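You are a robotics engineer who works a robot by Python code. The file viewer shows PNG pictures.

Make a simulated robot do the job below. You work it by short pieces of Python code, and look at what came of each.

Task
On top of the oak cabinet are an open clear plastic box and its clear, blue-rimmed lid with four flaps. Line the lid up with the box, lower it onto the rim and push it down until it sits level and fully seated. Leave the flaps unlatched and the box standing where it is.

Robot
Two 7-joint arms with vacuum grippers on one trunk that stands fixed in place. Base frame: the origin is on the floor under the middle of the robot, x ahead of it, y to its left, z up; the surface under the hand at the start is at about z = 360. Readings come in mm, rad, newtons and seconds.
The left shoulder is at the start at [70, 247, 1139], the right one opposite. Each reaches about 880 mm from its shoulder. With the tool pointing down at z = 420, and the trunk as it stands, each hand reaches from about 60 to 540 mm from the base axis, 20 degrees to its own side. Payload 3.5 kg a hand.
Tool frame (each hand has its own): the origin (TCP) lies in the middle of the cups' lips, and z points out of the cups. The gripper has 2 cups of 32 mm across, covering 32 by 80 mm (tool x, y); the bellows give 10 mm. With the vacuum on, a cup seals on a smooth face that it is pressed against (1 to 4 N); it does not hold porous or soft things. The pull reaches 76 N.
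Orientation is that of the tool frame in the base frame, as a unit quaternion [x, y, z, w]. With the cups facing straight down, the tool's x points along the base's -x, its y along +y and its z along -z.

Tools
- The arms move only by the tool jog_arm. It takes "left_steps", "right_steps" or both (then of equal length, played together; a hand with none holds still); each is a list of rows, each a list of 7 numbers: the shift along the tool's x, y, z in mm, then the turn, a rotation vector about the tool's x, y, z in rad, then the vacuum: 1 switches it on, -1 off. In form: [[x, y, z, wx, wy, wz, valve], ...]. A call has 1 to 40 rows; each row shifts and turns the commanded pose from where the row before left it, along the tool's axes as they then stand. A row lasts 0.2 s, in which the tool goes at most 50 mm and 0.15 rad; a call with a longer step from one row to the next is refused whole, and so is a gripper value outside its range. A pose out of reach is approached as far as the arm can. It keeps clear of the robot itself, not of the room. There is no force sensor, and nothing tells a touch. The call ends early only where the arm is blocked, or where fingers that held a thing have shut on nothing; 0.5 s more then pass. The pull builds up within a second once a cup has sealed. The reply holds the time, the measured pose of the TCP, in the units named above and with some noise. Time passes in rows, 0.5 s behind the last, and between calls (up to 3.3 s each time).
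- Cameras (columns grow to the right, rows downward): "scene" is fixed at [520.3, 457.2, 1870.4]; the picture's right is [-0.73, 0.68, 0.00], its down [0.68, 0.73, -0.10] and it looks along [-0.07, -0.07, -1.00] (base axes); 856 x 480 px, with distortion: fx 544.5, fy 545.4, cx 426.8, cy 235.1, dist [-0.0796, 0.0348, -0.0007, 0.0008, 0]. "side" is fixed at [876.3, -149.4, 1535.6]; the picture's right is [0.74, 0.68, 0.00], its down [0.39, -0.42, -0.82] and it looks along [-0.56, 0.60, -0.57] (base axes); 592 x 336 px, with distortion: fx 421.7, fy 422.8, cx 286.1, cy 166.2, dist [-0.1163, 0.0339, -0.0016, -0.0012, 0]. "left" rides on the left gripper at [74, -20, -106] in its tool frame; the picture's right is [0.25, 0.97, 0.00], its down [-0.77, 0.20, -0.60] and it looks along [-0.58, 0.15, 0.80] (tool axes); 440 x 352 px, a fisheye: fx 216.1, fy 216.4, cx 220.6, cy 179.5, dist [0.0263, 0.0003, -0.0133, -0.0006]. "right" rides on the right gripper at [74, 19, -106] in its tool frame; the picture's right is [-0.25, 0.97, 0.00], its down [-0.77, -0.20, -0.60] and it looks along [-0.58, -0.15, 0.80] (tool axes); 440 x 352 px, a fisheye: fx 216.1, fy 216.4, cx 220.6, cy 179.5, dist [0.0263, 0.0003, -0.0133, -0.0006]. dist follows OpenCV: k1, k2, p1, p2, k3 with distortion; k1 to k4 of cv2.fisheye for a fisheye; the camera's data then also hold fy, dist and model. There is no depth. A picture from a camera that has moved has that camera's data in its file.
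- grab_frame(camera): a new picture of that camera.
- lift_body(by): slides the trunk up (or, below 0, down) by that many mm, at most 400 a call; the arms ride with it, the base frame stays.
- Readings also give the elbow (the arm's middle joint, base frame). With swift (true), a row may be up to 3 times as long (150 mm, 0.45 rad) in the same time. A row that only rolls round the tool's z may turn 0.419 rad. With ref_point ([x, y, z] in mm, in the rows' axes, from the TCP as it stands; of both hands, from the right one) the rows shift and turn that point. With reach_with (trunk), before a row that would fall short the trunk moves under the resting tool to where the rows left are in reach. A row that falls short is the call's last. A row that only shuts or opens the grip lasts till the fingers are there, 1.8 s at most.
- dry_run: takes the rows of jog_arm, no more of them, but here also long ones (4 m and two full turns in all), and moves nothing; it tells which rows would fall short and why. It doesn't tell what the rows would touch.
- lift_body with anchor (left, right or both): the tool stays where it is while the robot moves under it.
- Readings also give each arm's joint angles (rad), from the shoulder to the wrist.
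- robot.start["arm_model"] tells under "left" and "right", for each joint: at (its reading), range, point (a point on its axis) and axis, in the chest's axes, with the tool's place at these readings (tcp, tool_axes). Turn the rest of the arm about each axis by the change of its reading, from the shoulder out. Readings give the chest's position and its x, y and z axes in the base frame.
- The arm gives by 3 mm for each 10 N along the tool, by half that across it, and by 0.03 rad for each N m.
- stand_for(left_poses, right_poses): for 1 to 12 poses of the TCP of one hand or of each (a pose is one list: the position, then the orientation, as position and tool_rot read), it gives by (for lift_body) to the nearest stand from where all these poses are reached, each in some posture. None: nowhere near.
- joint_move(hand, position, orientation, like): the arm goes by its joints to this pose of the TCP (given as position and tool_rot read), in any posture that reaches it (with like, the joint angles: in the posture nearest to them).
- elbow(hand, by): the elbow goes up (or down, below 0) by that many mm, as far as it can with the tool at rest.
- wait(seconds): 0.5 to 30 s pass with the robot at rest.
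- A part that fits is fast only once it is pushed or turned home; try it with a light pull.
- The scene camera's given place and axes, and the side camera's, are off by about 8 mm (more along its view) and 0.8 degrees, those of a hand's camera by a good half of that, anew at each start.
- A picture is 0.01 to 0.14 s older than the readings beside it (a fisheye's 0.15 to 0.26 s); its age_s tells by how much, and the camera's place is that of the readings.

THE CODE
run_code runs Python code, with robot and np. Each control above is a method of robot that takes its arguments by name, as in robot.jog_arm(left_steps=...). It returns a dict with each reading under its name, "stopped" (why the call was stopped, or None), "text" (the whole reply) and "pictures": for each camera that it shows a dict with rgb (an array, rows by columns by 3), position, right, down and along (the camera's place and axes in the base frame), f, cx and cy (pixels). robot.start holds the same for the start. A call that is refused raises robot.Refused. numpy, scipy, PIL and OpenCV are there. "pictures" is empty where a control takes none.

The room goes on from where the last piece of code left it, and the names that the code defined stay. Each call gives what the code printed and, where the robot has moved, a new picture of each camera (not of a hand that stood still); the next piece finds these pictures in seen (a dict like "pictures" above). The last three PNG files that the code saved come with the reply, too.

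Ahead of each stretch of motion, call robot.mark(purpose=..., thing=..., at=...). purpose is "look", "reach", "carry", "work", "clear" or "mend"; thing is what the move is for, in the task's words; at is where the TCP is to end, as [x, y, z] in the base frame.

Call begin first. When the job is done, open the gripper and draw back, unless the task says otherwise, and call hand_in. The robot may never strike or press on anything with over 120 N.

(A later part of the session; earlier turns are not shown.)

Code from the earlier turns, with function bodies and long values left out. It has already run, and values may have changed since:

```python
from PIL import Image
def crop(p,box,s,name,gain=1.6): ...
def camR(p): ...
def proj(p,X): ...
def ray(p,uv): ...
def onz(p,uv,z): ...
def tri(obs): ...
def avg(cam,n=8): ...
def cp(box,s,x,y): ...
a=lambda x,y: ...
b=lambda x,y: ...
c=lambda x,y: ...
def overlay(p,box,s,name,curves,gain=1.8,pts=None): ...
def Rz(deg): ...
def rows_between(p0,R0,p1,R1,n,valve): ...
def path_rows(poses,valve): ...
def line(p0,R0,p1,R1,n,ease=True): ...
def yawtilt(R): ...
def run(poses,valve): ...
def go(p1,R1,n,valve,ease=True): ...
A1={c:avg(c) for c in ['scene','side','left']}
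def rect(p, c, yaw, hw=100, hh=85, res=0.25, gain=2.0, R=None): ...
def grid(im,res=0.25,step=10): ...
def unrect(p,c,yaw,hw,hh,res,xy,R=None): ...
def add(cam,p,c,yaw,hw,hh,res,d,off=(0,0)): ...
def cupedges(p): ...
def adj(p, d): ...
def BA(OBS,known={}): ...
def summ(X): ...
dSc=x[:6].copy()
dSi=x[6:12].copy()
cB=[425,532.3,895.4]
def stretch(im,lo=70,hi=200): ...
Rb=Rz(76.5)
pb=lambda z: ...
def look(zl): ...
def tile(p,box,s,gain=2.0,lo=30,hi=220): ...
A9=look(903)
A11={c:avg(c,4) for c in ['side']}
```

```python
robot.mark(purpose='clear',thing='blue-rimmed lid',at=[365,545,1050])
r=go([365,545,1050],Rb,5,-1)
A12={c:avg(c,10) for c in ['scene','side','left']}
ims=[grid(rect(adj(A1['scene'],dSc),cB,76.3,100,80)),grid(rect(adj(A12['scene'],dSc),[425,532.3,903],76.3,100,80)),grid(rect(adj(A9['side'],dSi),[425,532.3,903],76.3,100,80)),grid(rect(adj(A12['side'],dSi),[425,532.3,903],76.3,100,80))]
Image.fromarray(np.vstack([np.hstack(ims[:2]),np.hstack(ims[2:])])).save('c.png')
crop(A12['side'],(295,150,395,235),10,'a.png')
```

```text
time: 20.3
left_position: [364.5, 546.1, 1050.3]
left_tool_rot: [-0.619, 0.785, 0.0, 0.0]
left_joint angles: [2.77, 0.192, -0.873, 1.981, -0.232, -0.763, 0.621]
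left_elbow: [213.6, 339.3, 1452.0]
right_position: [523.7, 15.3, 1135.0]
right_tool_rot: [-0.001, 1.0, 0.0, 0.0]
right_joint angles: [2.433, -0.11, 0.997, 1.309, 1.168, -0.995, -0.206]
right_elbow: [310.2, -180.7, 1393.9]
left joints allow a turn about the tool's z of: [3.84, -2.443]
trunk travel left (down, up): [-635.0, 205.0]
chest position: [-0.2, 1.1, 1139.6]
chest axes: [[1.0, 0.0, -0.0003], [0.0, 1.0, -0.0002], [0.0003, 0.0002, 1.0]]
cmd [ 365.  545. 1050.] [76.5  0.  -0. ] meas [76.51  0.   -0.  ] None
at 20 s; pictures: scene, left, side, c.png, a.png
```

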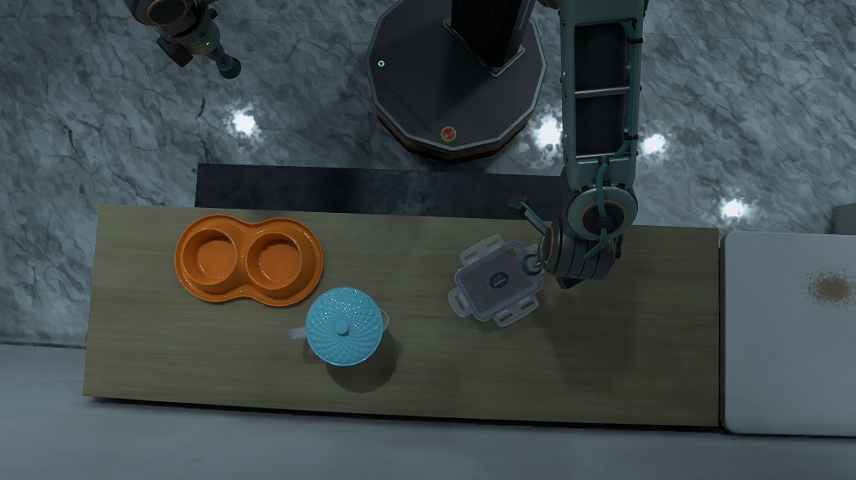

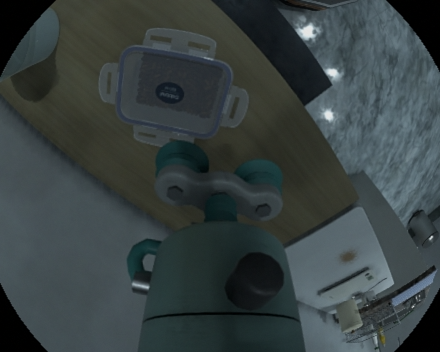

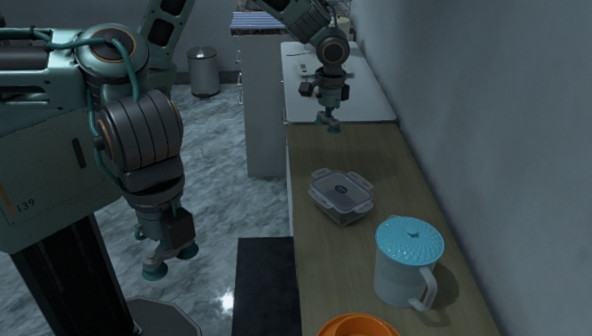

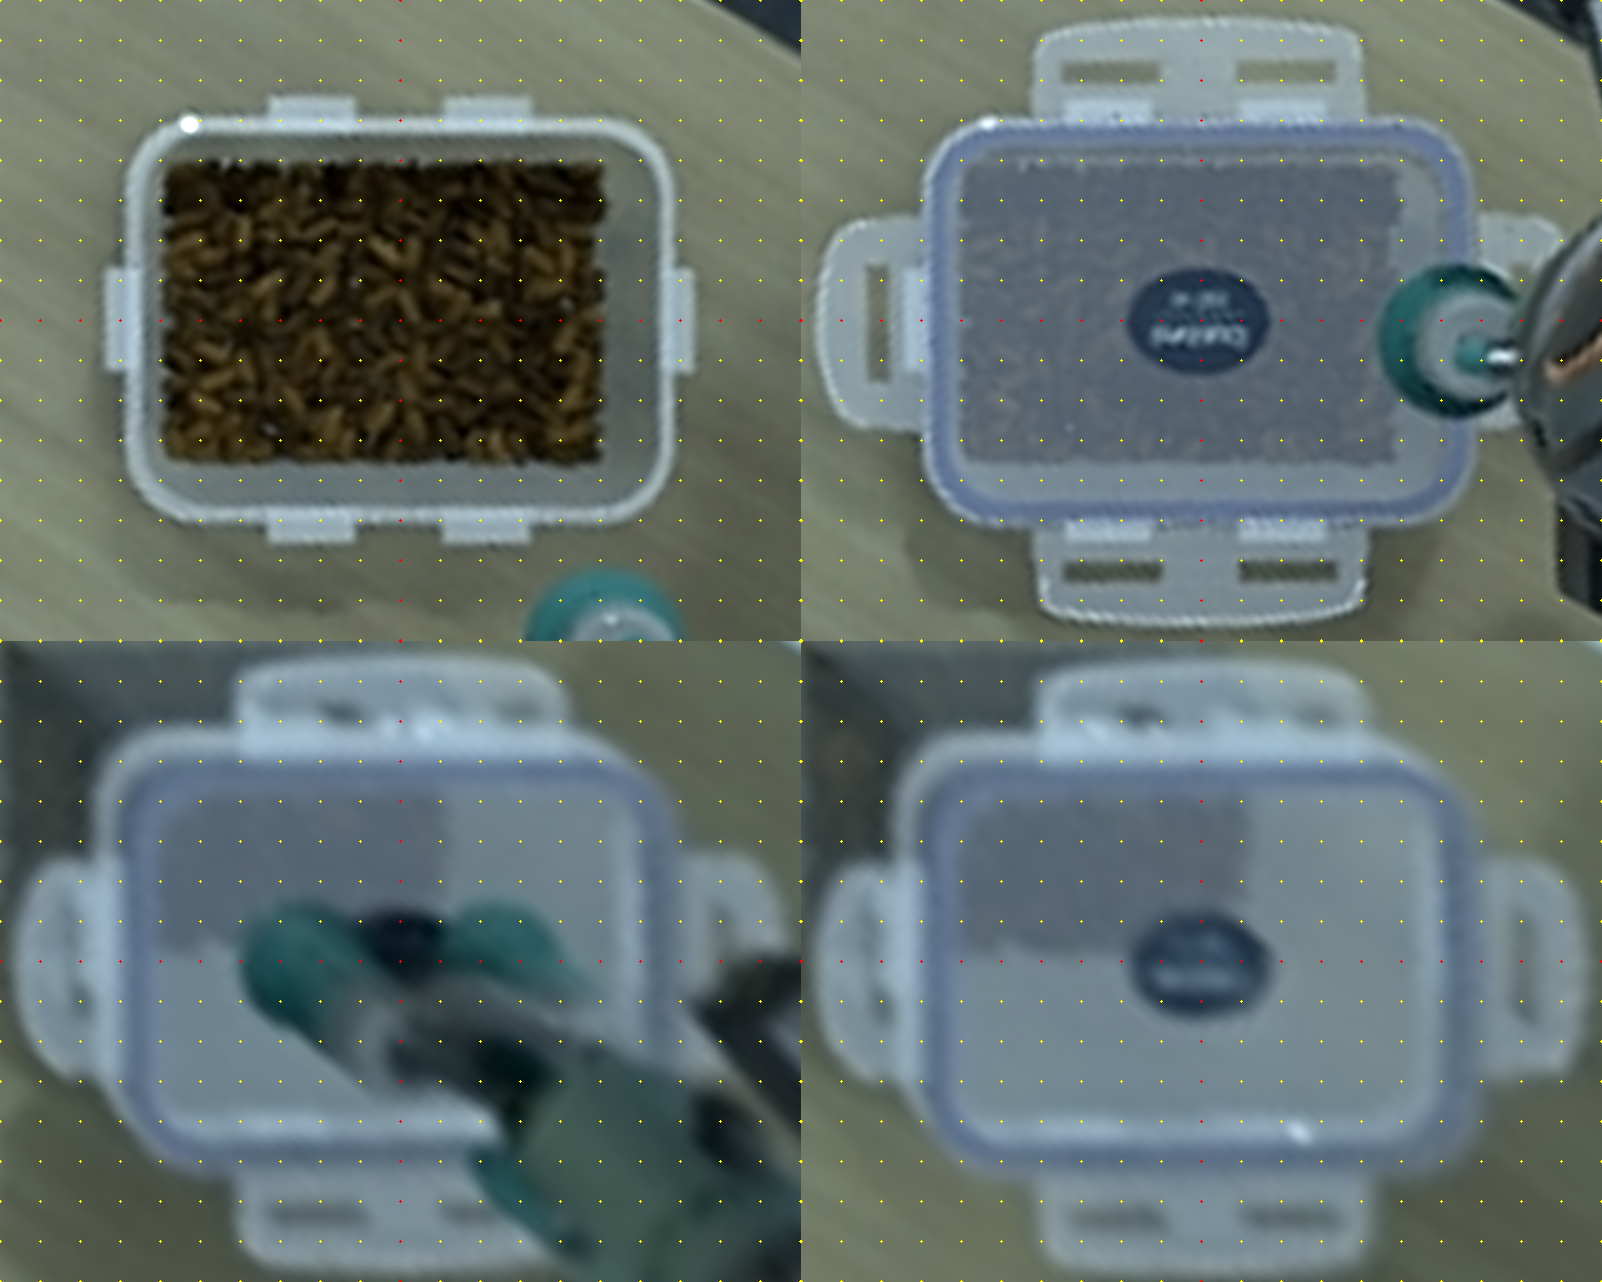

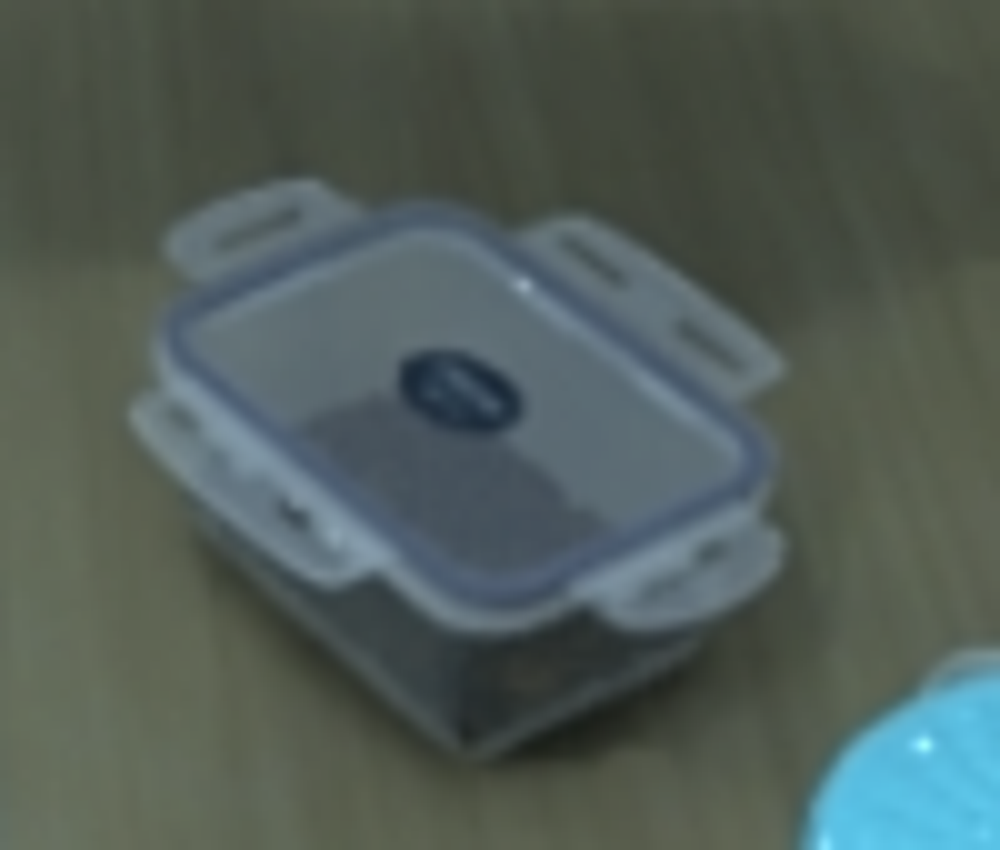

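Request:
hand_in()

```text
Handed in.
```

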